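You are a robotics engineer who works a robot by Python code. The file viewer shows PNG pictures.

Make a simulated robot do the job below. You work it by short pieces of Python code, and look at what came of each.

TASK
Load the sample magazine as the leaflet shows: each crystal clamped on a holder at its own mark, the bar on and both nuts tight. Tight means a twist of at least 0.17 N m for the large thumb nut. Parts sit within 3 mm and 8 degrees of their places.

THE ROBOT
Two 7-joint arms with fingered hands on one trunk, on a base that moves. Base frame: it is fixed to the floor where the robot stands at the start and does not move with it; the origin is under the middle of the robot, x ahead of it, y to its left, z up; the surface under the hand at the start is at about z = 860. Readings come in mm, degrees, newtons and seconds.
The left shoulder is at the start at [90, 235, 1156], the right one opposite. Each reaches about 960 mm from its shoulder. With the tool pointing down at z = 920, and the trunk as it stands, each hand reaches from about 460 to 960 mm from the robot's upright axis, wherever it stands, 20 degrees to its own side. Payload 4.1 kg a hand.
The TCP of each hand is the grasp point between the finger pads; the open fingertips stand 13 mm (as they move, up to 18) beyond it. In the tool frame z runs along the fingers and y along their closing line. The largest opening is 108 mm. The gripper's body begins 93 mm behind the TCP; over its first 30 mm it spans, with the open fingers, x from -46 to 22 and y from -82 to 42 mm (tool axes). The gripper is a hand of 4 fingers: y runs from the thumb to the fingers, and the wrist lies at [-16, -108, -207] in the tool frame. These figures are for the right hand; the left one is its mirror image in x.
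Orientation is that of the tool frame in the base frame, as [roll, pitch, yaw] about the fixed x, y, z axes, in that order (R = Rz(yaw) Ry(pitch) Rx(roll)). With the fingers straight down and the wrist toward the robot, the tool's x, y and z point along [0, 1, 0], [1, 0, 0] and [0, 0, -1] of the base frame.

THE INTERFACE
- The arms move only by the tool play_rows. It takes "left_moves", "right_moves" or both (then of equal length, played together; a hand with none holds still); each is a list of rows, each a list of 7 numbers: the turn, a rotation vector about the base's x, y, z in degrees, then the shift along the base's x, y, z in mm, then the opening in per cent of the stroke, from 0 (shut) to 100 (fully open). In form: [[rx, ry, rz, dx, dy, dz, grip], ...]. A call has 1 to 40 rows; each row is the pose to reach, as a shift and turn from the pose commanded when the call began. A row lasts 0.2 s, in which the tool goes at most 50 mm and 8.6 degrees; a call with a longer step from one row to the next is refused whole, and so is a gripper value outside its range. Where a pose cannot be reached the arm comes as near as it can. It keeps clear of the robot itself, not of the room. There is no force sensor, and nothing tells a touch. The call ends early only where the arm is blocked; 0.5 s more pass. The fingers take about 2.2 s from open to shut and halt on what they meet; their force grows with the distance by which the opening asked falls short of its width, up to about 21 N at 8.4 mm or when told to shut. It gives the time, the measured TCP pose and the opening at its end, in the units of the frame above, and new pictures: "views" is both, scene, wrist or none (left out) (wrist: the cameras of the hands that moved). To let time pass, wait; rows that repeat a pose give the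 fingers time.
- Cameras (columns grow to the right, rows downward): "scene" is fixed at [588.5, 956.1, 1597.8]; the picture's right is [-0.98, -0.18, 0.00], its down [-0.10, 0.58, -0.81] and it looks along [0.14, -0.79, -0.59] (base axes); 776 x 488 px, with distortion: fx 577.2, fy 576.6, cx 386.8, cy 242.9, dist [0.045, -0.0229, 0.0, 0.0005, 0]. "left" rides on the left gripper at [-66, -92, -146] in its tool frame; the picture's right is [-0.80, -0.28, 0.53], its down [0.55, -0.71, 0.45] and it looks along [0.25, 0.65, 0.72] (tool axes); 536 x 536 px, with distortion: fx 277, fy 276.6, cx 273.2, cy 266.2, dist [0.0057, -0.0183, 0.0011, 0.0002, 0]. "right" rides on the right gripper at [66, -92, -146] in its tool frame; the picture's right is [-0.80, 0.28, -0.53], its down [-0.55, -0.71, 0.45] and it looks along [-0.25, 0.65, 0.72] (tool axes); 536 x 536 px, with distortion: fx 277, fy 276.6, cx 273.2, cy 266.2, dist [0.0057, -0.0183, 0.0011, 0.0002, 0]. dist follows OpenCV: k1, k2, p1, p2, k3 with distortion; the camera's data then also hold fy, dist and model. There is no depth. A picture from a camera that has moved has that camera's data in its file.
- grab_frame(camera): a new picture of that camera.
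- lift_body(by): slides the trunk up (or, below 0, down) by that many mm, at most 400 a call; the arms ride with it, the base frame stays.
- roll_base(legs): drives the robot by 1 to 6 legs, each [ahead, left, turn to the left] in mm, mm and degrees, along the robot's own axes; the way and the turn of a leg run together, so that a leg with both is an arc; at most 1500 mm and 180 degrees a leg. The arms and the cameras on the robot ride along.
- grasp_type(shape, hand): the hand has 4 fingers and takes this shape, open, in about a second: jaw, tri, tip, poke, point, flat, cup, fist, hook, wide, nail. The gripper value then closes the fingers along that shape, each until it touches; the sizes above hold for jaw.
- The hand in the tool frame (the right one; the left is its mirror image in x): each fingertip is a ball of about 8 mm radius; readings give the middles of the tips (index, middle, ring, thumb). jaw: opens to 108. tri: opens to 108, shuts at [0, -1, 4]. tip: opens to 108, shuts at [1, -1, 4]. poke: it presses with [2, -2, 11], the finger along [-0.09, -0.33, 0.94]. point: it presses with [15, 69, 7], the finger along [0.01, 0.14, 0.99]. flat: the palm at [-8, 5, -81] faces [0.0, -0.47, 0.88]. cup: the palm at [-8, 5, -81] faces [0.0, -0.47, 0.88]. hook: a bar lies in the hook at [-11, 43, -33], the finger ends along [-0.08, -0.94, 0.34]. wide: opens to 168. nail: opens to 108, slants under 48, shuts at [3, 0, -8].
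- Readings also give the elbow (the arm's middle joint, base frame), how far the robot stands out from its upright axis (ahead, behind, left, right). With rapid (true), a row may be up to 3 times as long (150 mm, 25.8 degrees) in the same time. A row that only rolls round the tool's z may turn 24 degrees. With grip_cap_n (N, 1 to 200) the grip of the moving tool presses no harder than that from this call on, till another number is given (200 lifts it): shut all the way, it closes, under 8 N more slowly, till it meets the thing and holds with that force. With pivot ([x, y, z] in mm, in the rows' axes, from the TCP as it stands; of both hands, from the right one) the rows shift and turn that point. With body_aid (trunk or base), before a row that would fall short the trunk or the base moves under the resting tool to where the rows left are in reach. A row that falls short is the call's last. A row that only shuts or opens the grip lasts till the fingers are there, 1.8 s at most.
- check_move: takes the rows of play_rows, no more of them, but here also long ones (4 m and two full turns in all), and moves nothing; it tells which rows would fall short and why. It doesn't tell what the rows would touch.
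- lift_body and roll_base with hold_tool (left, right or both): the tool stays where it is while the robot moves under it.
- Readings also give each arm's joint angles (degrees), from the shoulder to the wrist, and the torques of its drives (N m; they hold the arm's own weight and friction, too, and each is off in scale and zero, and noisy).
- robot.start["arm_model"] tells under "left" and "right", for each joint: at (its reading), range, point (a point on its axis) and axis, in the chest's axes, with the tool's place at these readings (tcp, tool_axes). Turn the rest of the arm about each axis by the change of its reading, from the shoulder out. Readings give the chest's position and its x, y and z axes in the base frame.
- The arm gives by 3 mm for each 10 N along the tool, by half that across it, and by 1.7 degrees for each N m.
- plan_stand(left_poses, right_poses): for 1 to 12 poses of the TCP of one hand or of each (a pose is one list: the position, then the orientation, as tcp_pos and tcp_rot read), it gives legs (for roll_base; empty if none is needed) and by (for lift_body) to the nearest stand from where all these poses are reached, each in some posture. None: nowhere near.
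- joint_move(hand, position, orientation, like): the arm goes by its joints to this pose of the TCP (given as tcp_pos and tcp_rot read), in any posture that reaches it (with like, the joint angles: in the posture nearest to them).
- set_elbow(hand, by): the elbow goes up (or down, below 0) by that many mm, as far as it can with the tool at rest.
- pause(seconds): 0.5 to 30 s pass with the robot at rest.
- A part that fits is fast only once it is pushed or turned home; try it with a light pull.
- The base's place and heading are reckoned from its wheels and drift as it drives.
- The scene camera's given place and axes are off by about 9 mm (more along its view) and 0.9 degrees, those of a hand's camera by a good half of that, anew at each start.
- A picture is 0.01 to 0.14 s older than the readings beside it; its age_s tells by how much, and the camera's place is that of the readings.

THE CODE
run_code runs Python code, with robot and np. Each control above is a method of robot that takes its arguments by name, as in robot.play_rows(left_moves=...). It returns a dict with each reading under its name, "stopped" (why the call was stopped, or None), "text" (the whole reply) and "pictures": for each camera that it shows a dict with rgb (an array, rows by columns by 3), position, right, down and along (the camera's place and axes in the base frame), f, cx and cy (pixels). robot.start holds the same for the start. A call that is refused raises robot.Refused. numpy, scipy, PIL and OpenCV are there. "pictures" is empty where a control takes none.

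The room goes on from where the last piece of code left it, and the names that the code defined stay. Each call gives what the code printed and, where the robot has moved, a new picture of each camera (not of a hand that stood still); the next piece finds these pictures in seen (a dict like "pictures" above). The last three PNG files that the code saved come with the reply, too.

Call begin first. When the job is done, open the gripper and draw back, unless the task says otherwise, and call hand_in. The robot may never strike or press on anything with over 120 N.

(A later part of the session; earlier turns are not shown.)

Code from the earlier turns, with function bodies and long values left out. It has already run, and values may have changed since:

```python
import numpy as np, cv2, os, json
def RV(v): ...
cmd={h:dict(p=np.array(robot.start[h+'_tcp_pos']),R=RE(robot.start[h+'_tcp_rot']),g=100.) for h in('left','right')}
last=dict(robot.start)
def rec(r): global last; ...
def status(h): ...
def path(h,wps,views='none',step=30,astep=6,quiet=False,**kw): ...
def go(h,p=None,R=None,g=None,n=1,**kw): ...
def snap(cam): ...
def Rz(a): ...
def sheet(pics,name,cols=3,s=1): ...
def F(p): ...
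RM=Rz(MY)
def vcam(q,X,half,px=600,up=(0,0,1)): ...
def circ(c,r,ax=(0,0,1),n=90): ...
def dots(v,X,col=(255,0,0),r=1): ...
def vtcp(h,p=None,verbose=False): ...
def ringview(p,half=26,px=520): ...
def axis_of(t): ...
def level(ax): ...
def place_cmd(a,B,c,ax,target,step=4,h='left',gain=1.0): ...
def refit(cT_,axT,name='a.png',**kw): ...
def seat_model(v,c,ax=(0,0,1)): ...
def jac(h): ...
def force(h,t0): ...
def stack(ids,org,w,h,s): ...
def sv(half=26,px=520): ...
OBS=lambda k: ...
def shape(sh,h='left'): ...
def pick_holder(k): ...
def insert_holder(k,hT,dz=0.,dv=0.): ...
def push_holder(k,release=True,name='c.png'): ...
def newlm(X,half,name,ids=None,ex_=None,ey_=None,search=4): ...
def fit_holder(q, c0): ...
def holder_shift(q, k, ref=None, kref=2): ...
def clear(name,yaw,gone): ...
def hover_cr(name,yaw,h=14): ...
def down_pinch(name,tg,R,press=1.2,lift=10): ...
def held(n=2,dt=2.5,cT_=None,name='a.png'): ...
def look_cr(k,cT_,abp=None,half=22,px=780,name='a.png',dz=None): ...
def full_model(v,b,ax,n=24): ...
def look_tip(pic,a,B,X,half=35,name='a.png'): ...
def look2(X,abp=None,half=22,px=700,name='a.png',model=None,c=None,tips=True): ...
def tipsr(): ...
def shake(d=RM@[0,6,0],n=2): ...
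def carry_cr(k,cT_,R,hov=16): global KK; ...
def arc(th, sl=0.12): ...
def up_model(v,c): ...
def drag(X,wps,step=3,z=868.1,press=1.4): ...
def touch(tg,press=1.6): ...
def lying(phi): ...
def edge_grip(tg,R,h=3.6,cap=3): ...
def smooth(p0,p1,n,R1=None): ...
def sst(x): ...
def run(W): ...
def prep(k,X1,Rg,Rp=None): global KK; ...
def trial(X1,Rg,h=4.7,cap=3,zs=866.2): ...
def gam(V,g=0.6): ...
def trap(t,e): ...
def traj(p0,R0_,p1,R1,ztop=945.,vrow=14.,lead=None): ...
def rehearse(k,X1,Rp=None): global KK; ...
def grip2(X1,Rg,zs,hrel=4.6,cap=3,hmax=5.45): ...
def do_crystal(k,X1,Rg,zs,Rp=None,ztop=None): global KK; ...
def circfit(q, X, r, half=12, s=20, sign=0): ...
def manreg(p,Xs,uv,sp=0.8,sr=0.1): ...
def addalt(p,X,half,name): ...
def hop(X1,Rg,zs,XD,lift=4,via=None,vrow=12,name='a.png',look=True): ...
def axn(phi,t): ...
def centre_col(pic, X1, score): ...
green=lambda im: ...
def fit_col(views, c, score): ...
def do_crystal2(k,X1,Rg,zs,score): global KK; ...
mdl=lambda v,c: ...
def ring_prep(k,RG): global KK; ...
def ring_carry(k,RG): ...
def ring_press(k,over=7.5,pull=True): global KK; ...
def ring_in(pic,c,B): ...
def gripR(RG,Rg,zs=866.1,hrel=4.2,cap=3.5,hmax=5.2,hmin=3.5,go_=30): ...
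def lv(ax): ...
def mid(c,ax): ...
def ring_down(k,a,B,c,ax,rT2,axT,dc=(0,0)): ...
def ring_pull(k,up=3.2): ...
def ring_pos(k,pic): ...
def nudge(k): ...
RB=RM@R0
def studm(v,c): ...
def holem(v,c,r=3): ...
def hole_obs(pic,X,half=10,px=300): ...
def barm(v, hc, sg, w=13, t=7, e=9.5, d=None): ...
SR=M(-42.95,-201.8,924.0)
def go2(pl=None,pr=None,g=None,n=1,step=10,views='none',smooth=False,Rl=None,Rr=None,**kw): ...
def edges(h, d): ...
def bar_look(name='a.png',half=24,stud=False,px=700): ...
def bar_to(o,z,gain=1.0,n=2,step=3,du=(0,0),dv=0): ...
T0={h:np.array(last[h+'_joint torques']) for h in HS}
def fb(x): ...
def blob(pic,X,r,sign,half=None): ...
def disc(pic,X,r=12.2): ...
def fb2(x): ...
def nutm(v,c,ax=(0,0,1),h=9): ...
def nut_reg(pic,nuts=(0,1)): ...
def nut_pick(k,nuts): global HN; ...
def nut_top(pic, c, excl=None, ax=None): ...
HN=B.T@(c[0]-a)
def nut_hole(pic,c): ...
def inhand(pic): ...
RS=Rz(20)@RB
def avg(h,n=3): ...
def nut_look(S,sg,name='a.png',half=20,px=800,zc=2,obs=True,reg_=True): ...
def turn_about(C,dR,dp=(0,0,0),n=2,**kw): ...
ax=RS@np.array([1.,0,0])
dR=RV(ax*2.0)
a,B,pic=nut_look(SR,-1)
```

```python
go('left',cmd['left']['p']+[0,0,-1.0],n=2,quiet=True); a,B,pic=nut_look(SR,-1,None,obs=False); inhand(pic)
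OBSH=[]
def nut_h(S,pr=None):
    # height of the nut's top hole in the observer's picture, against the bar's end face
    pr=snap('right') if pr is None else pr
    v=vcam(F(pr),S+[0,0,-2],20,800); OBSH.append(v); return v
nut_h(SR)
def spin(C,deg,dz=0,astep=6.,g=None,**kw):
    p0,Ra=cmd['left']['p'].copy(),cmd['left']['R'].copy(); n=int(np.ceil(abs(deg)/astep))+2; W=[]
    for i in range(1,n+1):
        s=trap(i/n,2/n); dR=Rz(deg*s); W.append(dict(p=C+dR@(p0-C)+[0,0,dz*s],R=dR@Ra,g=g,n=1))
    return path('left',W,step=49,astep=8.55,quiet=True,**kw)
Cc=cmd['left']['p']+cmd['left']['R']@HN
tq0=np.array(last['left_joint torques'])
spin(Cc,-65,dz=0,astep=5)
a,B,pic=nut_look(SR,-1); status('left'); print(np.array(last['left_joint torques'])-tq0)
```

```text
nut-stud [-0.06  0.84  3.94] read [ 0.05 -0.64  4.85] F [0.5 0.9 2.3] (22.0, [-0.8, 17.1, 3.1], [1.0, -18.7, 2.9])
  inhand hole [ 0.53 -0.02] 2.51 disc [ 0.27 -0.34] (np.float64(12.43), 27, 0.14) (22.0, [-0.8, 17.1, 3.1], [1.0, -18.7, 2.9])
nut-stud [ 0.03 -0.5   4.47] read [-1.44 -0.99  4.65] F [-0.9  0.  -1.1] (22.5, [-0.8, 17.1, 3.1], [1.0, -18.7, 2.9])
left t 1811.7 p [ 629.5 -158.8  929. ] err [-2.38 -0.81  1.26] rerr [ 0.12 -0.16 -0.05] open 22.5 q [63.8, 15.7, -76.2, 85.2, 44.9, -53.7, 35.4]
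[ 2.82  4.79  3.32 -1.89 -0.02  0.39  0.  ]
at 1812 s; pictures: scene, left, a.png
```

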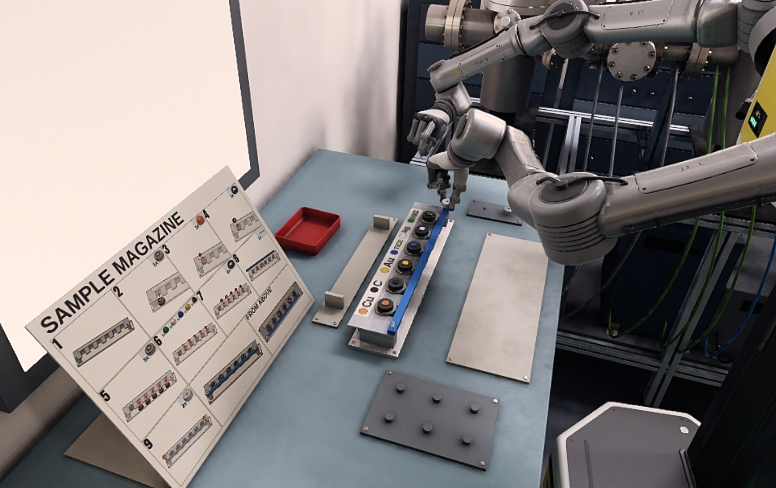

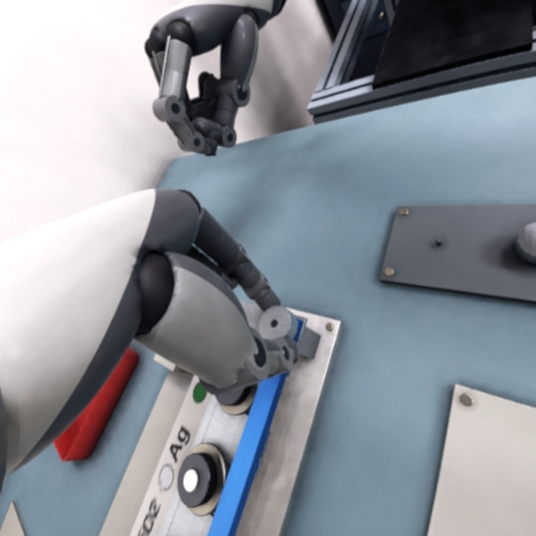

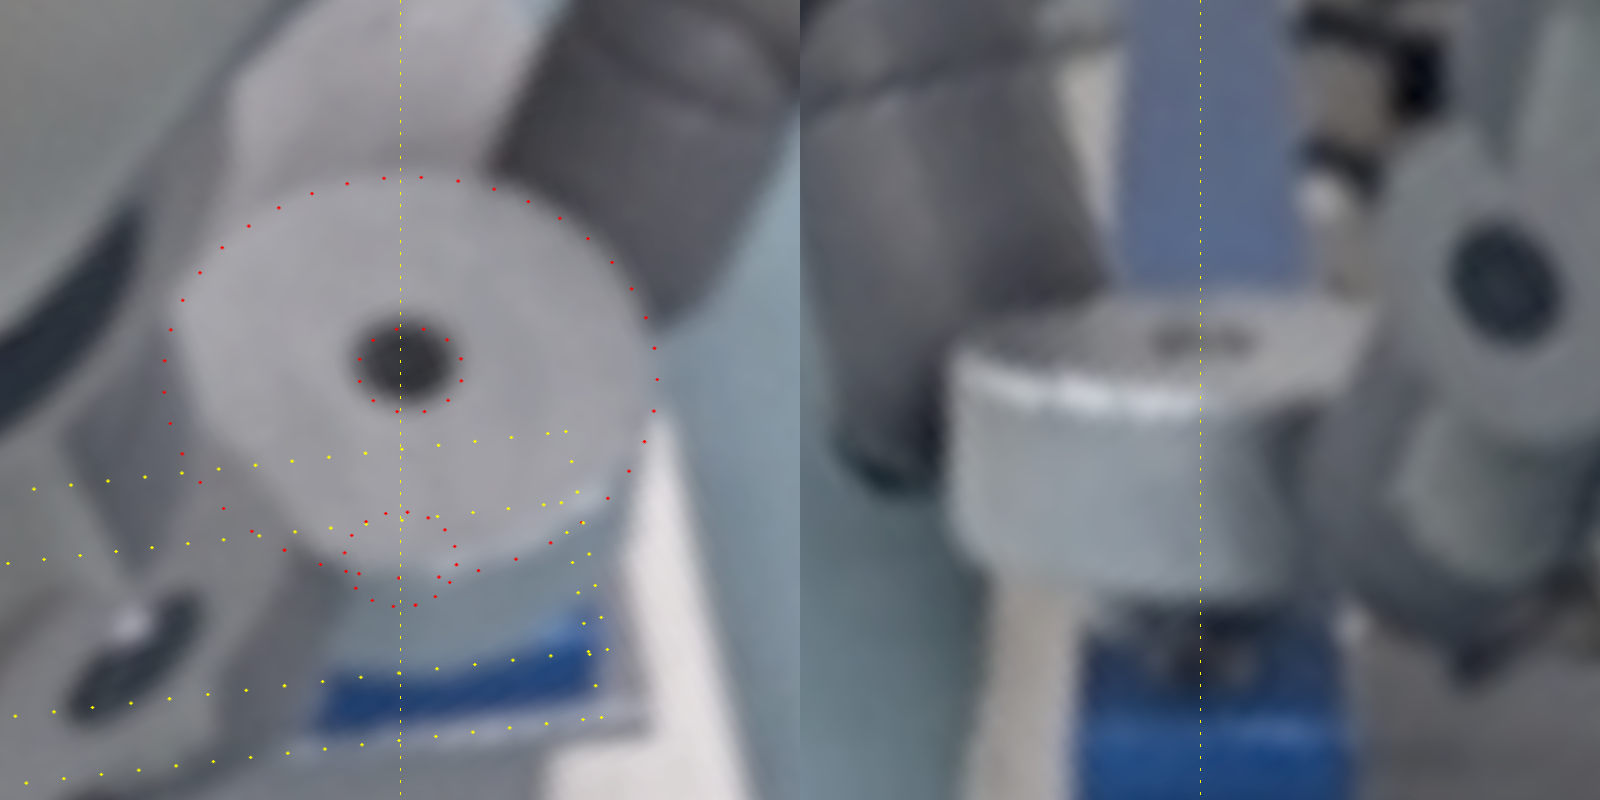

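```python
YAW=-45.
HG=np.array([0.,-0.75,0.0])   # nut's top centre in the hand when gripping afresh
def pose(C,y): R=Rz(y)@RB; return C-R@HG,R
def arc(C0,y0,y1,dz=0,astep=8.,**kw):
    global YAW
    n=int(np.ceil(abs(y1-y0)/astep))+1; W=[]
    for i in range(1,n+1):
        s=trap(i/n,1/n); p,R=pose(C0+[0,0,dz*s],y0+(y1-y0)*s); W.append(dict(p=p,R=R,g=None,n=1))
    r=path('left',W,step=49,astep=8.58,quiet=True,**kw); YAW=y1; return r
def hole_vs_bar(S,v=None):
    v=nut_h(S) if v is None else v
    im=v['rgb'].astype(np.float32); g=cv2.GaussianBlur(im.mean(2),(0,0),4)
    col=g[:,375:425].mean(1); side=(g[:,300:325].mean(1)+g[:,475:500].mean(1))/2
    d=(side-col)[150:430]; j=d.argmax(); w=np.clip(d-0.5*d[j],0,None)*(np.abs(np.arange(len(d))-j)<25); yh=150+(w*np.arange(len(d))).sum()/w.sum()
    bl=cv2.GaussianBlur(im[...,2]-im[...,0],(0,0),4)[:,320:480].mean(1); gr=np.gradient(bl); k=700+gr[700:799].argmin() if False else None
    return yh,bl
def stroke(C,y0=45.,y1=-45.,cap=10,pitch=0.8,astep=8.,gopen=33):
    go('left',g=gopen,n=2,quiet=True)
    arc(C,YAW,y0)
    go('left',g=0,quiet=True,grip_cap_n=cap); o0=tipsr()
    arc(C,y0,y1,dz=-pitch*(y0-y1)/360,astep=astep)
    print('t',last['t'],'shut',o0,'end',tipsr(),'err',np.round(np.array(last['left_tcp_pos'])-cmd['left']['p'],1))
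    return C-[0,0,pitch*(y0-y1)/360]
CN=Cc+[0,0,0.5]; print(CN-SR)
go('left',g=33,n=2,quiet=True)
go('left',*pose(CN,YAW),n=2,quiet=True)
OBSH=[]; nut_h(SR)
for i in range(4): CN=stroke(CN)
go('left',g=33,n=2,quiet=True); nut_h(SR)
status('left'); print(last['left_elbow'])
sheet(OBSH,'a.png',2)
```

```text
[0.82 0.03 3.89]
t 1822.4 shut (22.9, [-1.6, 16.9, 3.1], [1.2, -19.4, 3.1]) end (22.6, [-1.6, 16.9, 3.1], [1.2, -19.4, 3.1]) err [-1.2  0.2  0.8]
t 1831.8 shut (22.9, [-0.4, 16.3, 3.5], [1.0, -18.1, 3.2]) end (23.1, [-0.4, 16.3, 3.5], [1.0, -18.1, 3.2]) err [-2.4  0.7 -0.6]
t 1841.4 shut (20.4, [-0.9, 16.8, 3.6], [1.1, -18.9, 2.7]) end (19.0, [-0.9, 16.8, 3.6], [1.1, -18.9, 2.7]) err [-1.3 -1.   1.6]
t 1850.9 shut (17.5, [-0.5, 15.4, 4.7], [0.6, -19.3, 2.9]) end (18.5, [-0.4, 16.4, 5.0], [0.6, -19.3, 2.9]) err [ 0.   0.1 -0.4]
left t 1852.6 p [ 631.3 -158.4  927. ] err [-0.38 -0.09 -0.09] rerr [ 0.06 -0.08 -0.05] open 34.3 q [80.4, 19.3, -101.1, 86.9, 45.3, -34.3, 59.1]
[469.8, 242.7, 1269.0]
at 1853 s; pictures: scene, left, a.png
```

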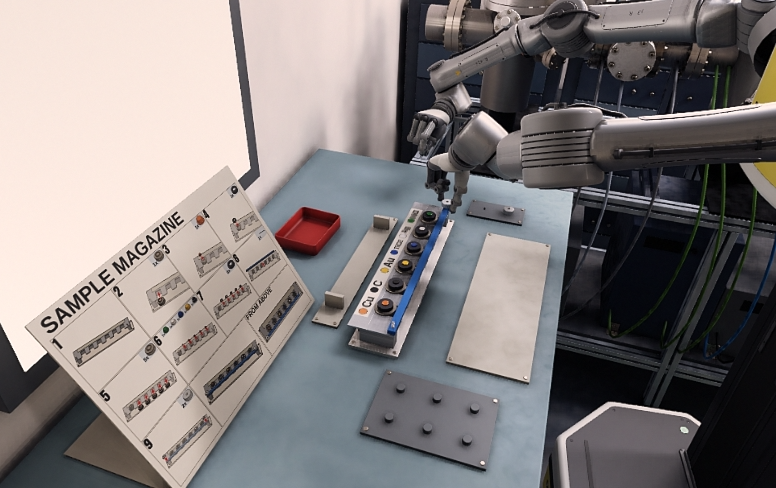

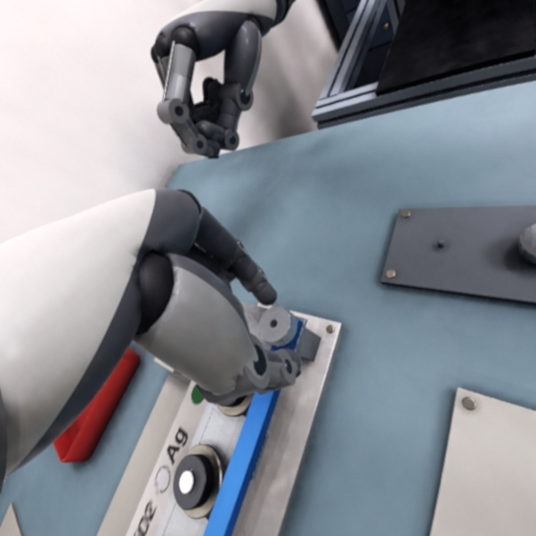

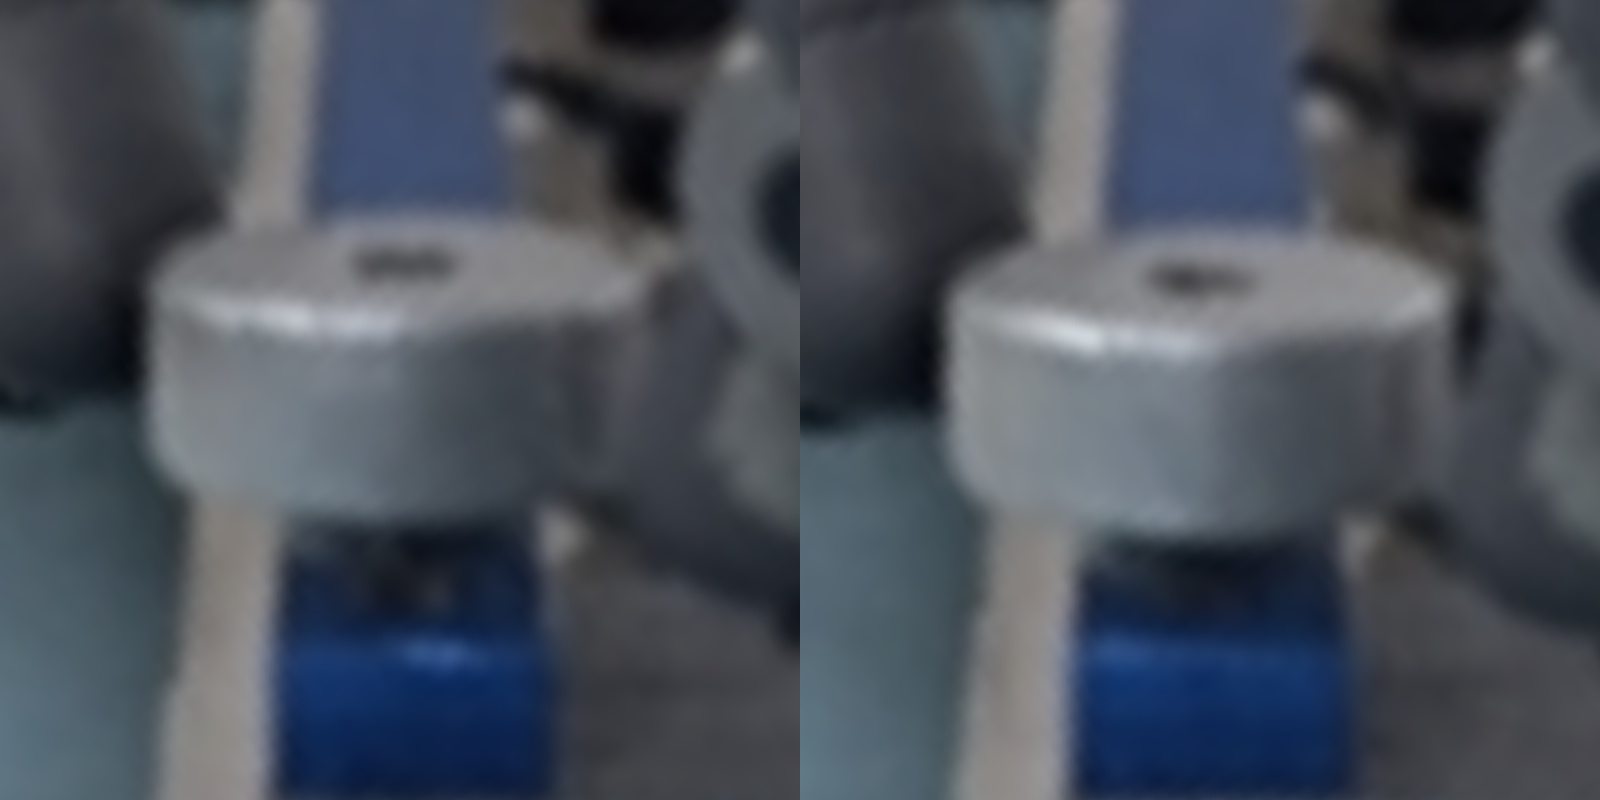

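```python
def elbow_fix(z=1110):
    if last['left_elbow'][2]>z+35:
        rec(robot.set_elbow(hand='left',by=float(z-last['left_elbow'][2]))); print('  elbow',last['left_elbow'],last['left_joint angles'])
arc(CN,YAW,0); elbow_fix()
arc(CN,YAW,45); go('left',g=0,quiet=True,grip_cap_n=10); print(tipsr())
arc(CN,45,0,dz=-0.1); print(tipsr())
T0['left']=np.array(last['left_joint torques'])
HN=HG.copy()
a,B,pic=nut_look(SR,-1,half=32,zc=0)
arc(CN-[0,0,.1],0,-45,dz=-0.1); CN=CN-[0,0,.2]; print(tipsr())
```

```text
elbow [393.5, 190.0, 1105.4] [54.9, 4.6, -68.9, 82.2, 16.6, -81.9, 75.4]
(22.6, [0.0, 16.3, 3.4], [1.0, -19.0, 3.1])
(20.2, [0.1, 16.0, 3.7], [1.0, -19.0, 3.1])
nut-stud [0.14 0.3  3.16] read [-1.07 -0.71  2.4 ] F [0. 0. 0.] (20.2, [0.1, 16.0, 3.7], [1.0, -19.0, 3.1])
(19.7, [0.1, 16.0, 3.7], [1.0, -19.0, 3.1])
at 1862 s; pictures: scene, left, a.png
```

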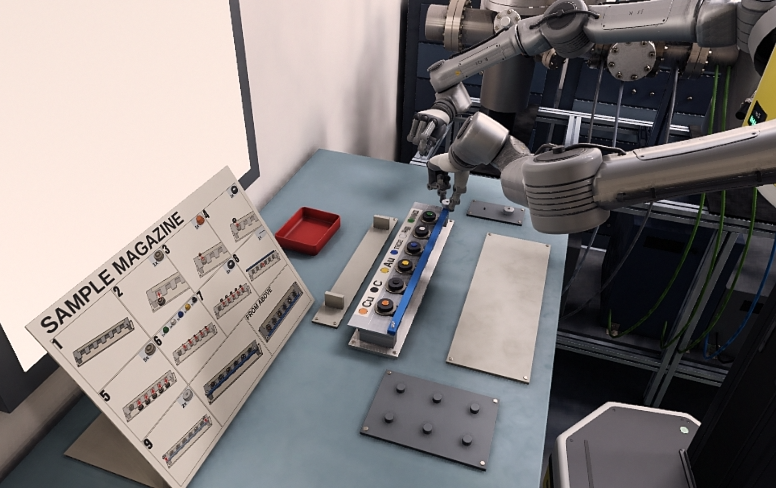

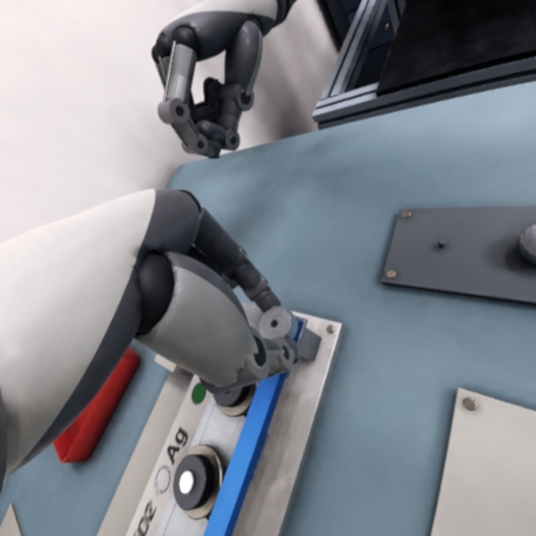

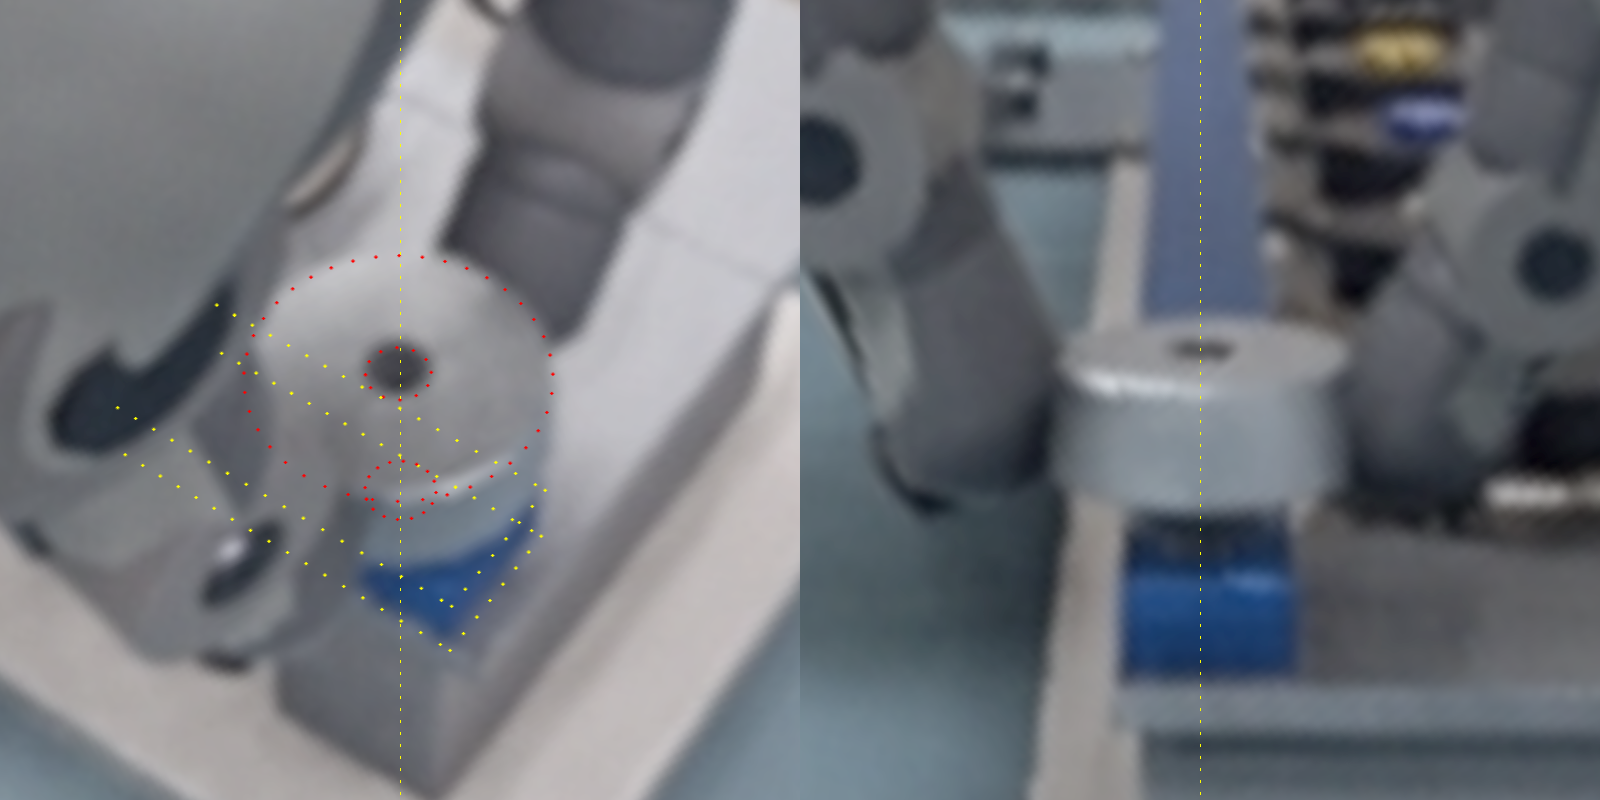

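```python
def ncc_shift(ref,im,box,sr=45):
    x0,y0,x1,y1=box; t=cv2.GaussianBlur(ref,(0,0),3)[y0:y1,x0:x1]; X0,Y0=max(0,x0-sr),max(0,y0-sr)
    r=cv2.matchTemplate(cv2.GaussianBlur(im,(0,0),3)[Y0:y1+sr,X0:x1+sr],t,cv2.TM_CCOEFF_NORMED); j=np.unravel_index(r.argmax(),r.shape)
    return j[1]+X0-x0,j[0]+Y0-y0,round(float(r.max()),2)
def height(S,ref,bn=(230,200,560,380),bb=(250,615,570,740)):
    v=nut_h(S); n_=ncc_shift(ref['rgb'],v['rgb'],bn,sr=90); b_=ncc_shift(ref['rgb'],v['rgb'],bb,sr=50)
    return round((n_[1]-b_[1])/20/0.97,2),n_,b_
HREF=OBSH[0]
print(height(SR,HREF))
def fin(pic):
    # index fingertip's place in the hand camera, in mm across the pinch
    return None
for i in range(6):
    if i%2==0 and last['left_elbow'][2]>1160:
        go('left',g=33,n=2,quiet=True); arc(CN,YAW,0); elbow_fix()
    CN=stroke(CN); print('   sunk',height(SR,HREF))
sheet([OBSH[0],OBSH[-1]],'a.png',2)
```

```text
(np.float64(1.13), (np.int64(-1), np.int64(22), 0.8), (np.int64(-3), np.int64(0), 0.99))
  elbow [405.7, 193.8, 1122.2] [57.2, 6.1, -72.3, 82.8, 19.2, -80.8, 79.0]
t 1874.2 shut (19.6, [0.1, 17.1, 4.0], [0.6, -18.9, 2.2]) end (20.4, [-0.9, 16.4, 3.7], [0.6, -18.9, 2.2]) err [-1.1  0.3  0.6]
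   sunk (np.float64(1.08), (np.int64(-1), np.int64(27), 0.79), (np.int64(-2), np.int64(6), 0.97))
t 1883.8 shut (19.9, [-0.3, 16.0, 3.9], [1.2, -18.9, 4.0]) end (20.5, [-0.3, 16.0, 3.9], [1.2, -18.9, 4.0]) err [-1.2 -0.7  0. ]
   sunk (np.float64(1.29), (np.int64(4), np.int64(30), 0.8), (np.int64(0), np.int64(5), 0.95))
  elbow [395.8, 190.2, 1105.6] [55.2, 4.8, -69.5, 82.1, 16.7, -81.8, 76.0]
t 1896.0 shut (16.8, [0.2, 15.8, 4.9], [0.8, -19.0, 2.9]) end (16.6, [0.2, 15.8, 4.9], [0.8, -19.0, 2.9]) err [-0.4 -0.1 -0.6]
   sunk (np.float64(1.39), (np.int64(3), np.int64(35), 0.82), (np.int64(0), np.int64(8), 0.96))
t 1906.4 shut (16.5, [-1.0, 15.3, 4.9], [1.1, -19.3, 2.8]) end (16.5, [-1.0, 15.3, 4.9], [1.1, -19.3, 2.8]) err [-0.7 -1.4  0. ]
   sunk (np.float64(1.91), (np.int64(1), np.int64(40), 0.8), (np.int64(-2), np.int64(3), 0.99))
  elbow [396.4, 190.3, 1109.2] [55.3, 4.8, -69.8, 82.3, 16.9, -81.9, 76.4]
t 1917.8 shut (22.7, [0.2, 17.7, 4.0], [0.8, -17.6, 3.6]) end (22.1, [0.1, 17.1, 3.7], [0.8, -17.6, 3.6]) err [-0.7  1.1  0.8]
   sunk (np.float64(1.65), (np.int64(5), np.int64(42), 0.8), (np.int64(-1), np.int64(10), 0.97))
t 1929.4 shut (22.5, [-0.7, 15.7, 3.8], [1.1, -20.7, 1.9]) end (22.2, [-0.7, 15.7, 3.8], [1.3, -19.0, 2.1]) err [-0.8 -0.6  0.4]
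   sunk (np.float64(1.91), (np.int64(4), np.int64(45), 0.81), (np.int64(1), np.int64(8), 0.97))
at 1929 s; pictures: scene, a.png
```

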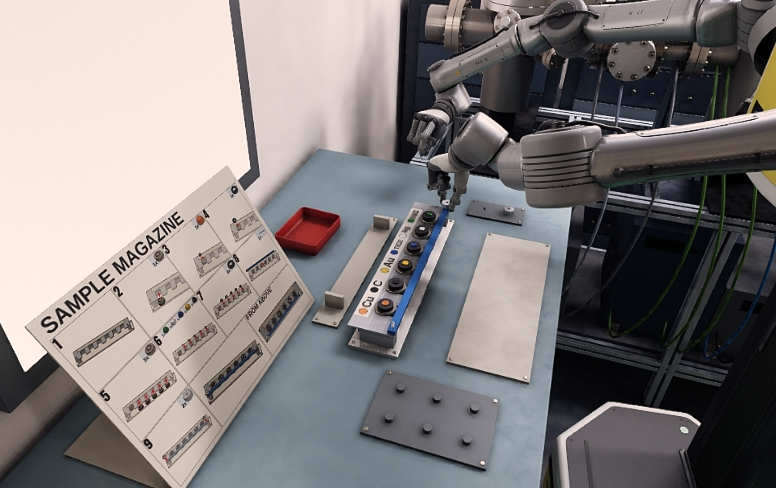

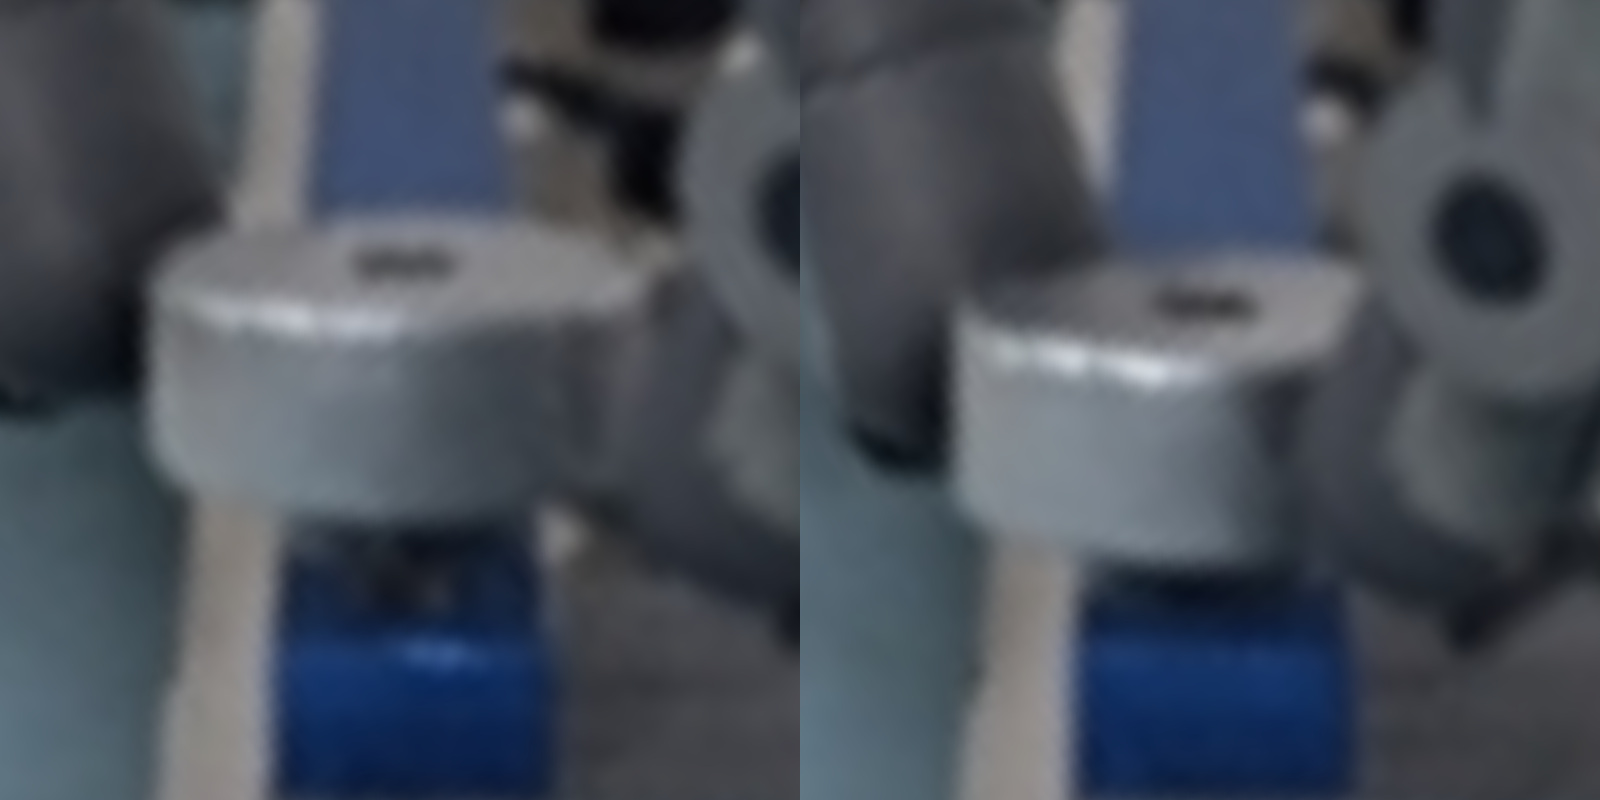

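```python
FP=[]
def stroke(C,y0=45.,y1=-45.,cap=10,pitch=0.8,astep=8.,gopen=33):
    go('left',g=gopen,n=2,quiet=True)
    if last['left_elbow'][2]>1170 and YAW<0: arc(C,YAW,0); elbow_fix()
    arc(C,YAW,y0)
    go('left',g=0,quiet=True,grip_cap_n=cap); o0=tipsr()
    arc(C,y0,y1,dz=-pitch*(y0-y1)/360,astep=astep)
    FP.append(snap('left'))
    print('t',last['t'],'shut',o0,'end',tipsr(),'err',np.round(np.array(last['left_tcp_pos'])-cmd['left']['p'],1),'tq',last['left_joint torques'][4:])
    return C-[0,0,pitch*(y0-y1)/360]
def fingers(ps,name='b.png'):
    vs=[]
    for p in ps:
        im=cv2.resize(p['rgb'][270:390,215:335],(480,480),interpolation=cv2.INTER_CUBIC); vs.append(dict(rgb=im))
    gam(vs,0.75); sheet(vs,name,min(4,len(vs)))
for i in range(6):
    CN=stroke(CN); print('   sunk',height(SR,HREF))
sheet([OBSH[0],OBSH[-1]],'a.png',2); fingers(FP)
```

```text
elbow [393.3, 192.1, 1110.5] [55.3, 4.9, -70.0, 82.1, 16.8, -81.5, 76.4]
t 1940.6 shut (19.4, [0.4, 16.2, 3.7], [1.0, -18.9, 3.8]) end (19.6, [0.4, 16.2, 3.7], [1.0, -18.9, 3.8]) err [-0.4  0.1  1.4] tq [-0.91, 0.96, 0.15]
   sunk (np.float64(2.06), (np.int64(6), np.int64(50), 0.79), (np.int64(0), np.int64(10), 0.96))
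  elbow [398.2, 193.3, 1113.2] [56.0, 5.2, -70.3, 82.2, 17.9, -81.3, 76.7]
t 1951.7 shut (21.1, [-0.3, 16.1, 3.4], [1.3, -19.3, 3.4]) end (19.8, [-0.3, 16.1, 3.4], [1.3, -19.3, 3.4]) err [-1.8  0.1  0.9] tq [-1.05, 0.79, 0.09]
   sunk (np.float64(2.22), (np.int64(1), np.int64(54), 0.81), (np.int64(-2), np.int64(11), 0.96))
  elbow [400.5, 189.0, 1111.2] [55.9, 5.2, -70.6, 82.4, 17.4, -81.5, 77.3]
t 1962.7 shut (18.5, [-0.1, 15.3, 4.4], [1.0, -18.9, 2.4]) end (18.8, [-0.1, 15.3, 4.4], [1.0, -18.9, 2.4]) err [ 0.5 -1.4  0.1] tq [-1.15, 1.17, 0.1]
   sunk (np.float64(2.68), (np.int64(4), np.int64(57), 0.8), (np.int64(-2), np.int64(5), 0.94))
  elbow [398.5, 190.2, 1115.0] [56.3, 5.4, -71.0, 82.2, 18.1, -81.3, 77.4]
t 1973.7 shut (18.6, [0.3, 17.4, 4.3], [0.6, -18.3, 2.9]) end (18.0, [0.1, 15.9, 4.5], [0.5, -18.7, 2.8]) err [-0.5 -0.1  1.1] tq [-1.07, 1.06, 0.18]
   sunk (np.float64(2.78), (np.int64(4), np.int64(63), 0.78), (np.int64(-3), np.int64(9), 0.93))
  elbow [401.0, 192.8, 1113.0] [56.3, 5.4, -71.0, 82.2, 18.2, -81.0, 77.3]
t 1984.6 shut (18.1, [-1.7, 16.0, 4.6], [1.2, -18.8, 3.8]) end (18.2, [0.0, 15.8, 4.8], [1.2, -18.8, 3.8]) err [-0.5 -0.1  0. ] tq [-1.05, 0.67, -0.01]
   sunk (np.float64(2.94), (np.int64(4), np.int64(65), 0.78), (np.int64(-3), np.int64(8), 0.93))
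  elbow [404.3, 192.1, 1115.6] [56.8, 5.7, -71.8, 82.3, 18.4, -80.9, 78.2]
t 1995.2 shut (21.9, [-1.4, 16.8, 3.6], [0.7, -20.0, 3.5]) end (20.9, [-0.7, 15.5, 4.5], [1.0, -18.2, 3.3]) err [-0.5 -0.4  0.2] tq [-1.02, 1.12, 0.13]
   sunk (np.float64(2.68), (np.int64(3), np.int64(65), 0.79), (np.int64(-2), np.int64(13), 0.97))
at 1995 s; pictures: scene, a.png, b.png
```

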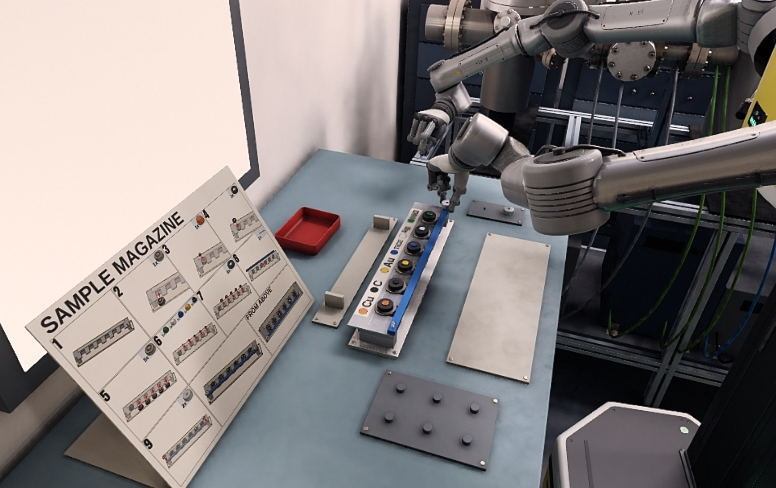

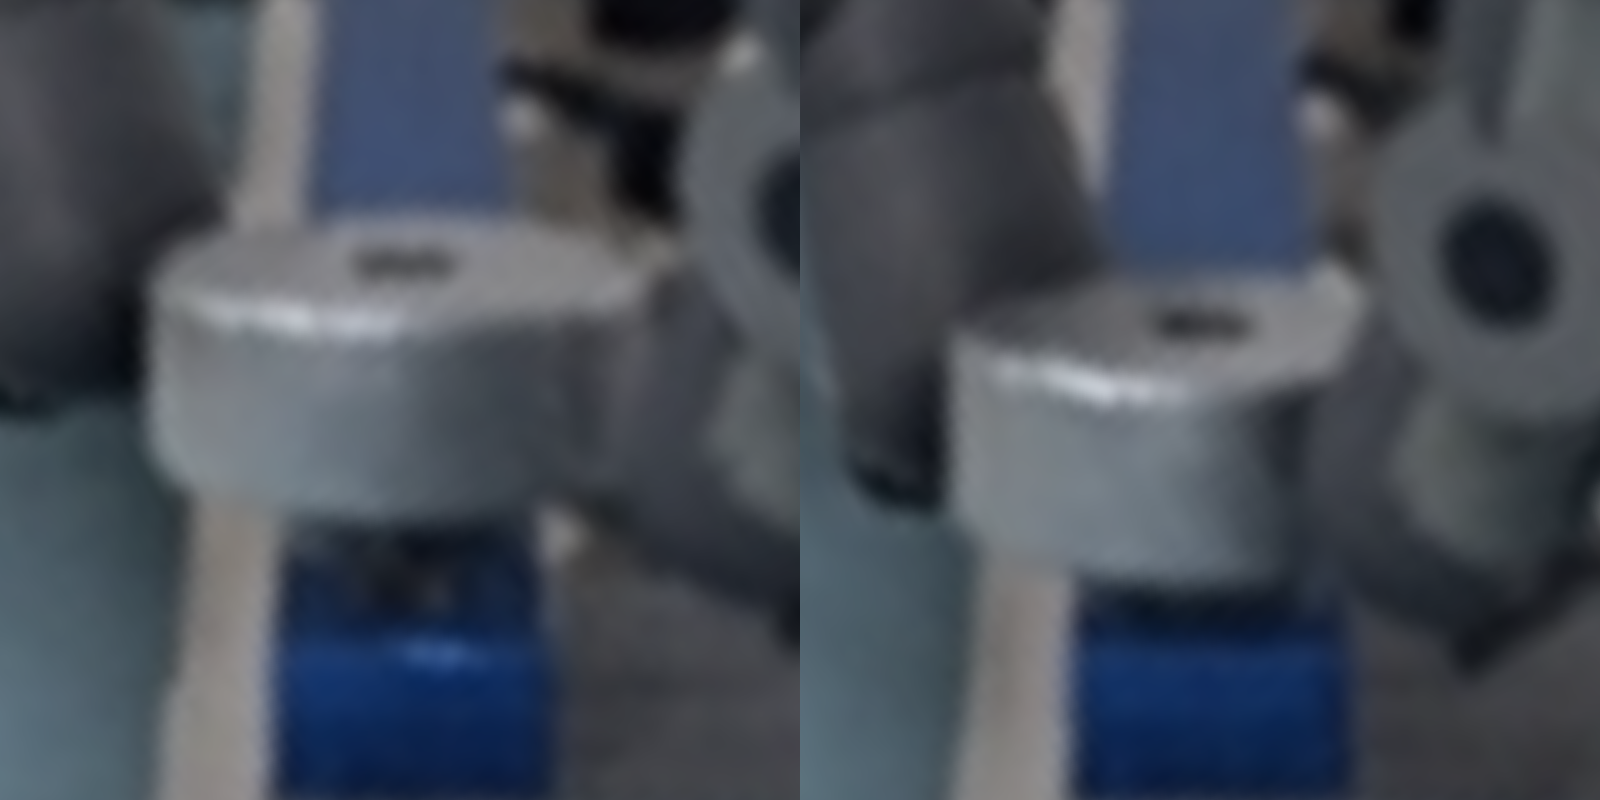

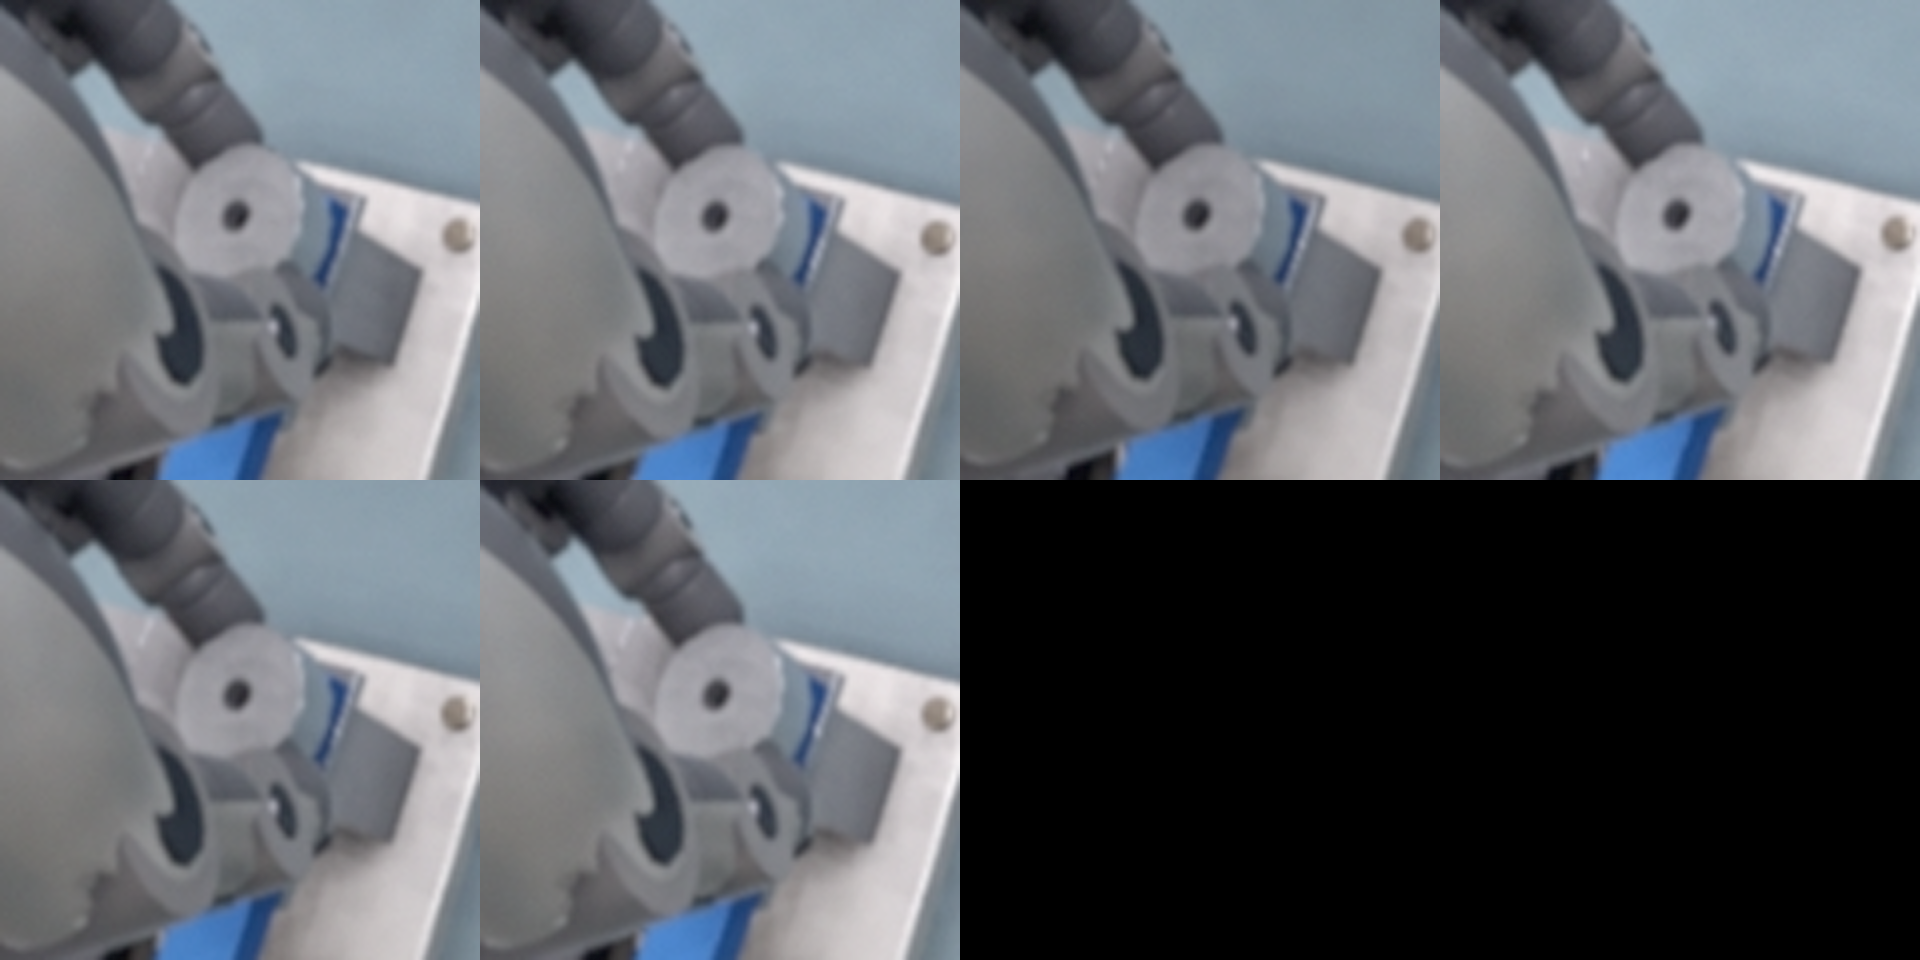

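```python
def fshift(p0,p1):
    out=[]
    for (x0,y0,x1,y1) in ((240,272,282,304),(252,336,296,372),(264,314,284,334)):
        f=lambda p: cv2.resize(p['rgb'][y0-8:y1+8,x0-8:x1+8].astype(np.float32).mean(2),None,fx=8,fy=8,interpolation=cv2.INTER_CUBIC)
        t=f(p0)[64:-64,64:-64]; r=cv2.matchTemplate(f(p1),t,cv2.TM_CCOEFF_NORMED); j=np.unravel_index(r.argmax(),r.shape)
        out.append((round((j[1]-64)/8,1),round((j[0]-64)/8,1)))
    return [tuple(map(float,o)) for o in out]
for p in FP[1:]: print(fshift(FP[0],p))
FREF=FP[0]; FP=[]
for i in range(4):
    CN=stroke(CN); print('   sunk',height(SR,HREF),fshift(FREF,FP[-1]))
sheet([OBSH[0],OBSH[-1]],'a.png',2); fingers(FP)
```

```text
[(0.1, 0.1), (0.0, 0.4), (-0.2, 0.1)]
[(0.0, 0.0), (0.0, -1.0), (0.1, -0.2)]
[(0.1, 0.1), (-0.1, -0.8), (0.1, -0.2)]
[(0.6, 0.5), (0.0, 0.0), (0.2, -0.2)]
[(0.1, -1.1), (0.0, 0.0), (0.1, -0.2)]
  elbow [404.3, 196.8, 1119.3] [56.8, 5.8, -71.8, 82.4, 18.8, -80.8, 78.1]
t 2006.2 shut (19.4, [-0.5, 16.2, 3.7], [1.1, -19.4, 1.8]) end (17.7, [-0.5, 16.2, 3.7], [1.1, -19.4, 1.8]) err [-4.5 -1.3  0.7] tq [-1.63, 0.21, -0.24]
   sunk (np.float64(2.73), (np.int64(-2), np.int64(63), 0.81), (np.int64(-2), np.int64(10), 0.92)) [(0.2, 0.2), (-0.1, -1.4), (-4.0, 1.5)]
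  elbow [402.4, 196.2, 1120.1] [56.9, 6.0, -72.1, 82.4, 18.9, -80.4, 78.4]
t 2016.8 shut (19.3, [0.0, 16.2, 3.9], [1.7, -18.9, 2.8]) end (17.6, [0.3, 16.3, 4.8], [1.7, -18.9, 2.8]) err [ 0.6 -0.1  1.4] tq [-0.63, 1.68, 0.16]
   sunk (np.float64(2.68), (np.int64(13), np.int64(67), 0.78), (np.int64(-2), np.int64(15), 0.96)) [(0.2, 0.4), (0.0, -0.2), (2.0, -1.9)]
  elbow [407.1, 191.4, 1121.0] [57.2, 6.1, -72.4, 82.4, 19.2, -80.3, 78.6]
t 2027.7 shut (21.5, [0.1, 17.4, 4.2], [1.0, -21.3, 2.6]) end (19.9, [-1.0, 15.5, 3.7], [1.0, -19.3, 2.3]) err [-3.3 -1.4  0.9] tq [-1.41, 0.21, -0.25]
   sunk (np.float64(2.78), (np.int64(-1), np.int64(65), 0.81), (np.int64(-4), np.int64(11), 0.91)) [(1.0, -0.5), (-0.1, -0.1), (-3.9, 1.9)]
  elbow [406.6, 195.5, 1116.5] [57.2, 6.1, -72.5, 82.4, 19.1, -80.3, 78.8]
t 2038.6 shut (20.3, [-0.7, 16.3, 4.2], [1.2, -18.7, 2.7]) end (21.0, [-0.1, 15.8, 3.7], [1.2, -18.7, 2.7]) err [0.6 1.2 1.2] tq [-0.88, 1.35, 0.12]
   sunk (np.float64(2.89), (np.int64(13), np.int64(65), 0.79), (np.int64(-3), np.int64(9), 0.93)) [(-0.1, -0.1), (0.0, 1.1), (1.9, -1.5)]
at 2039 s; pictures: scene, a.png, b.png
```

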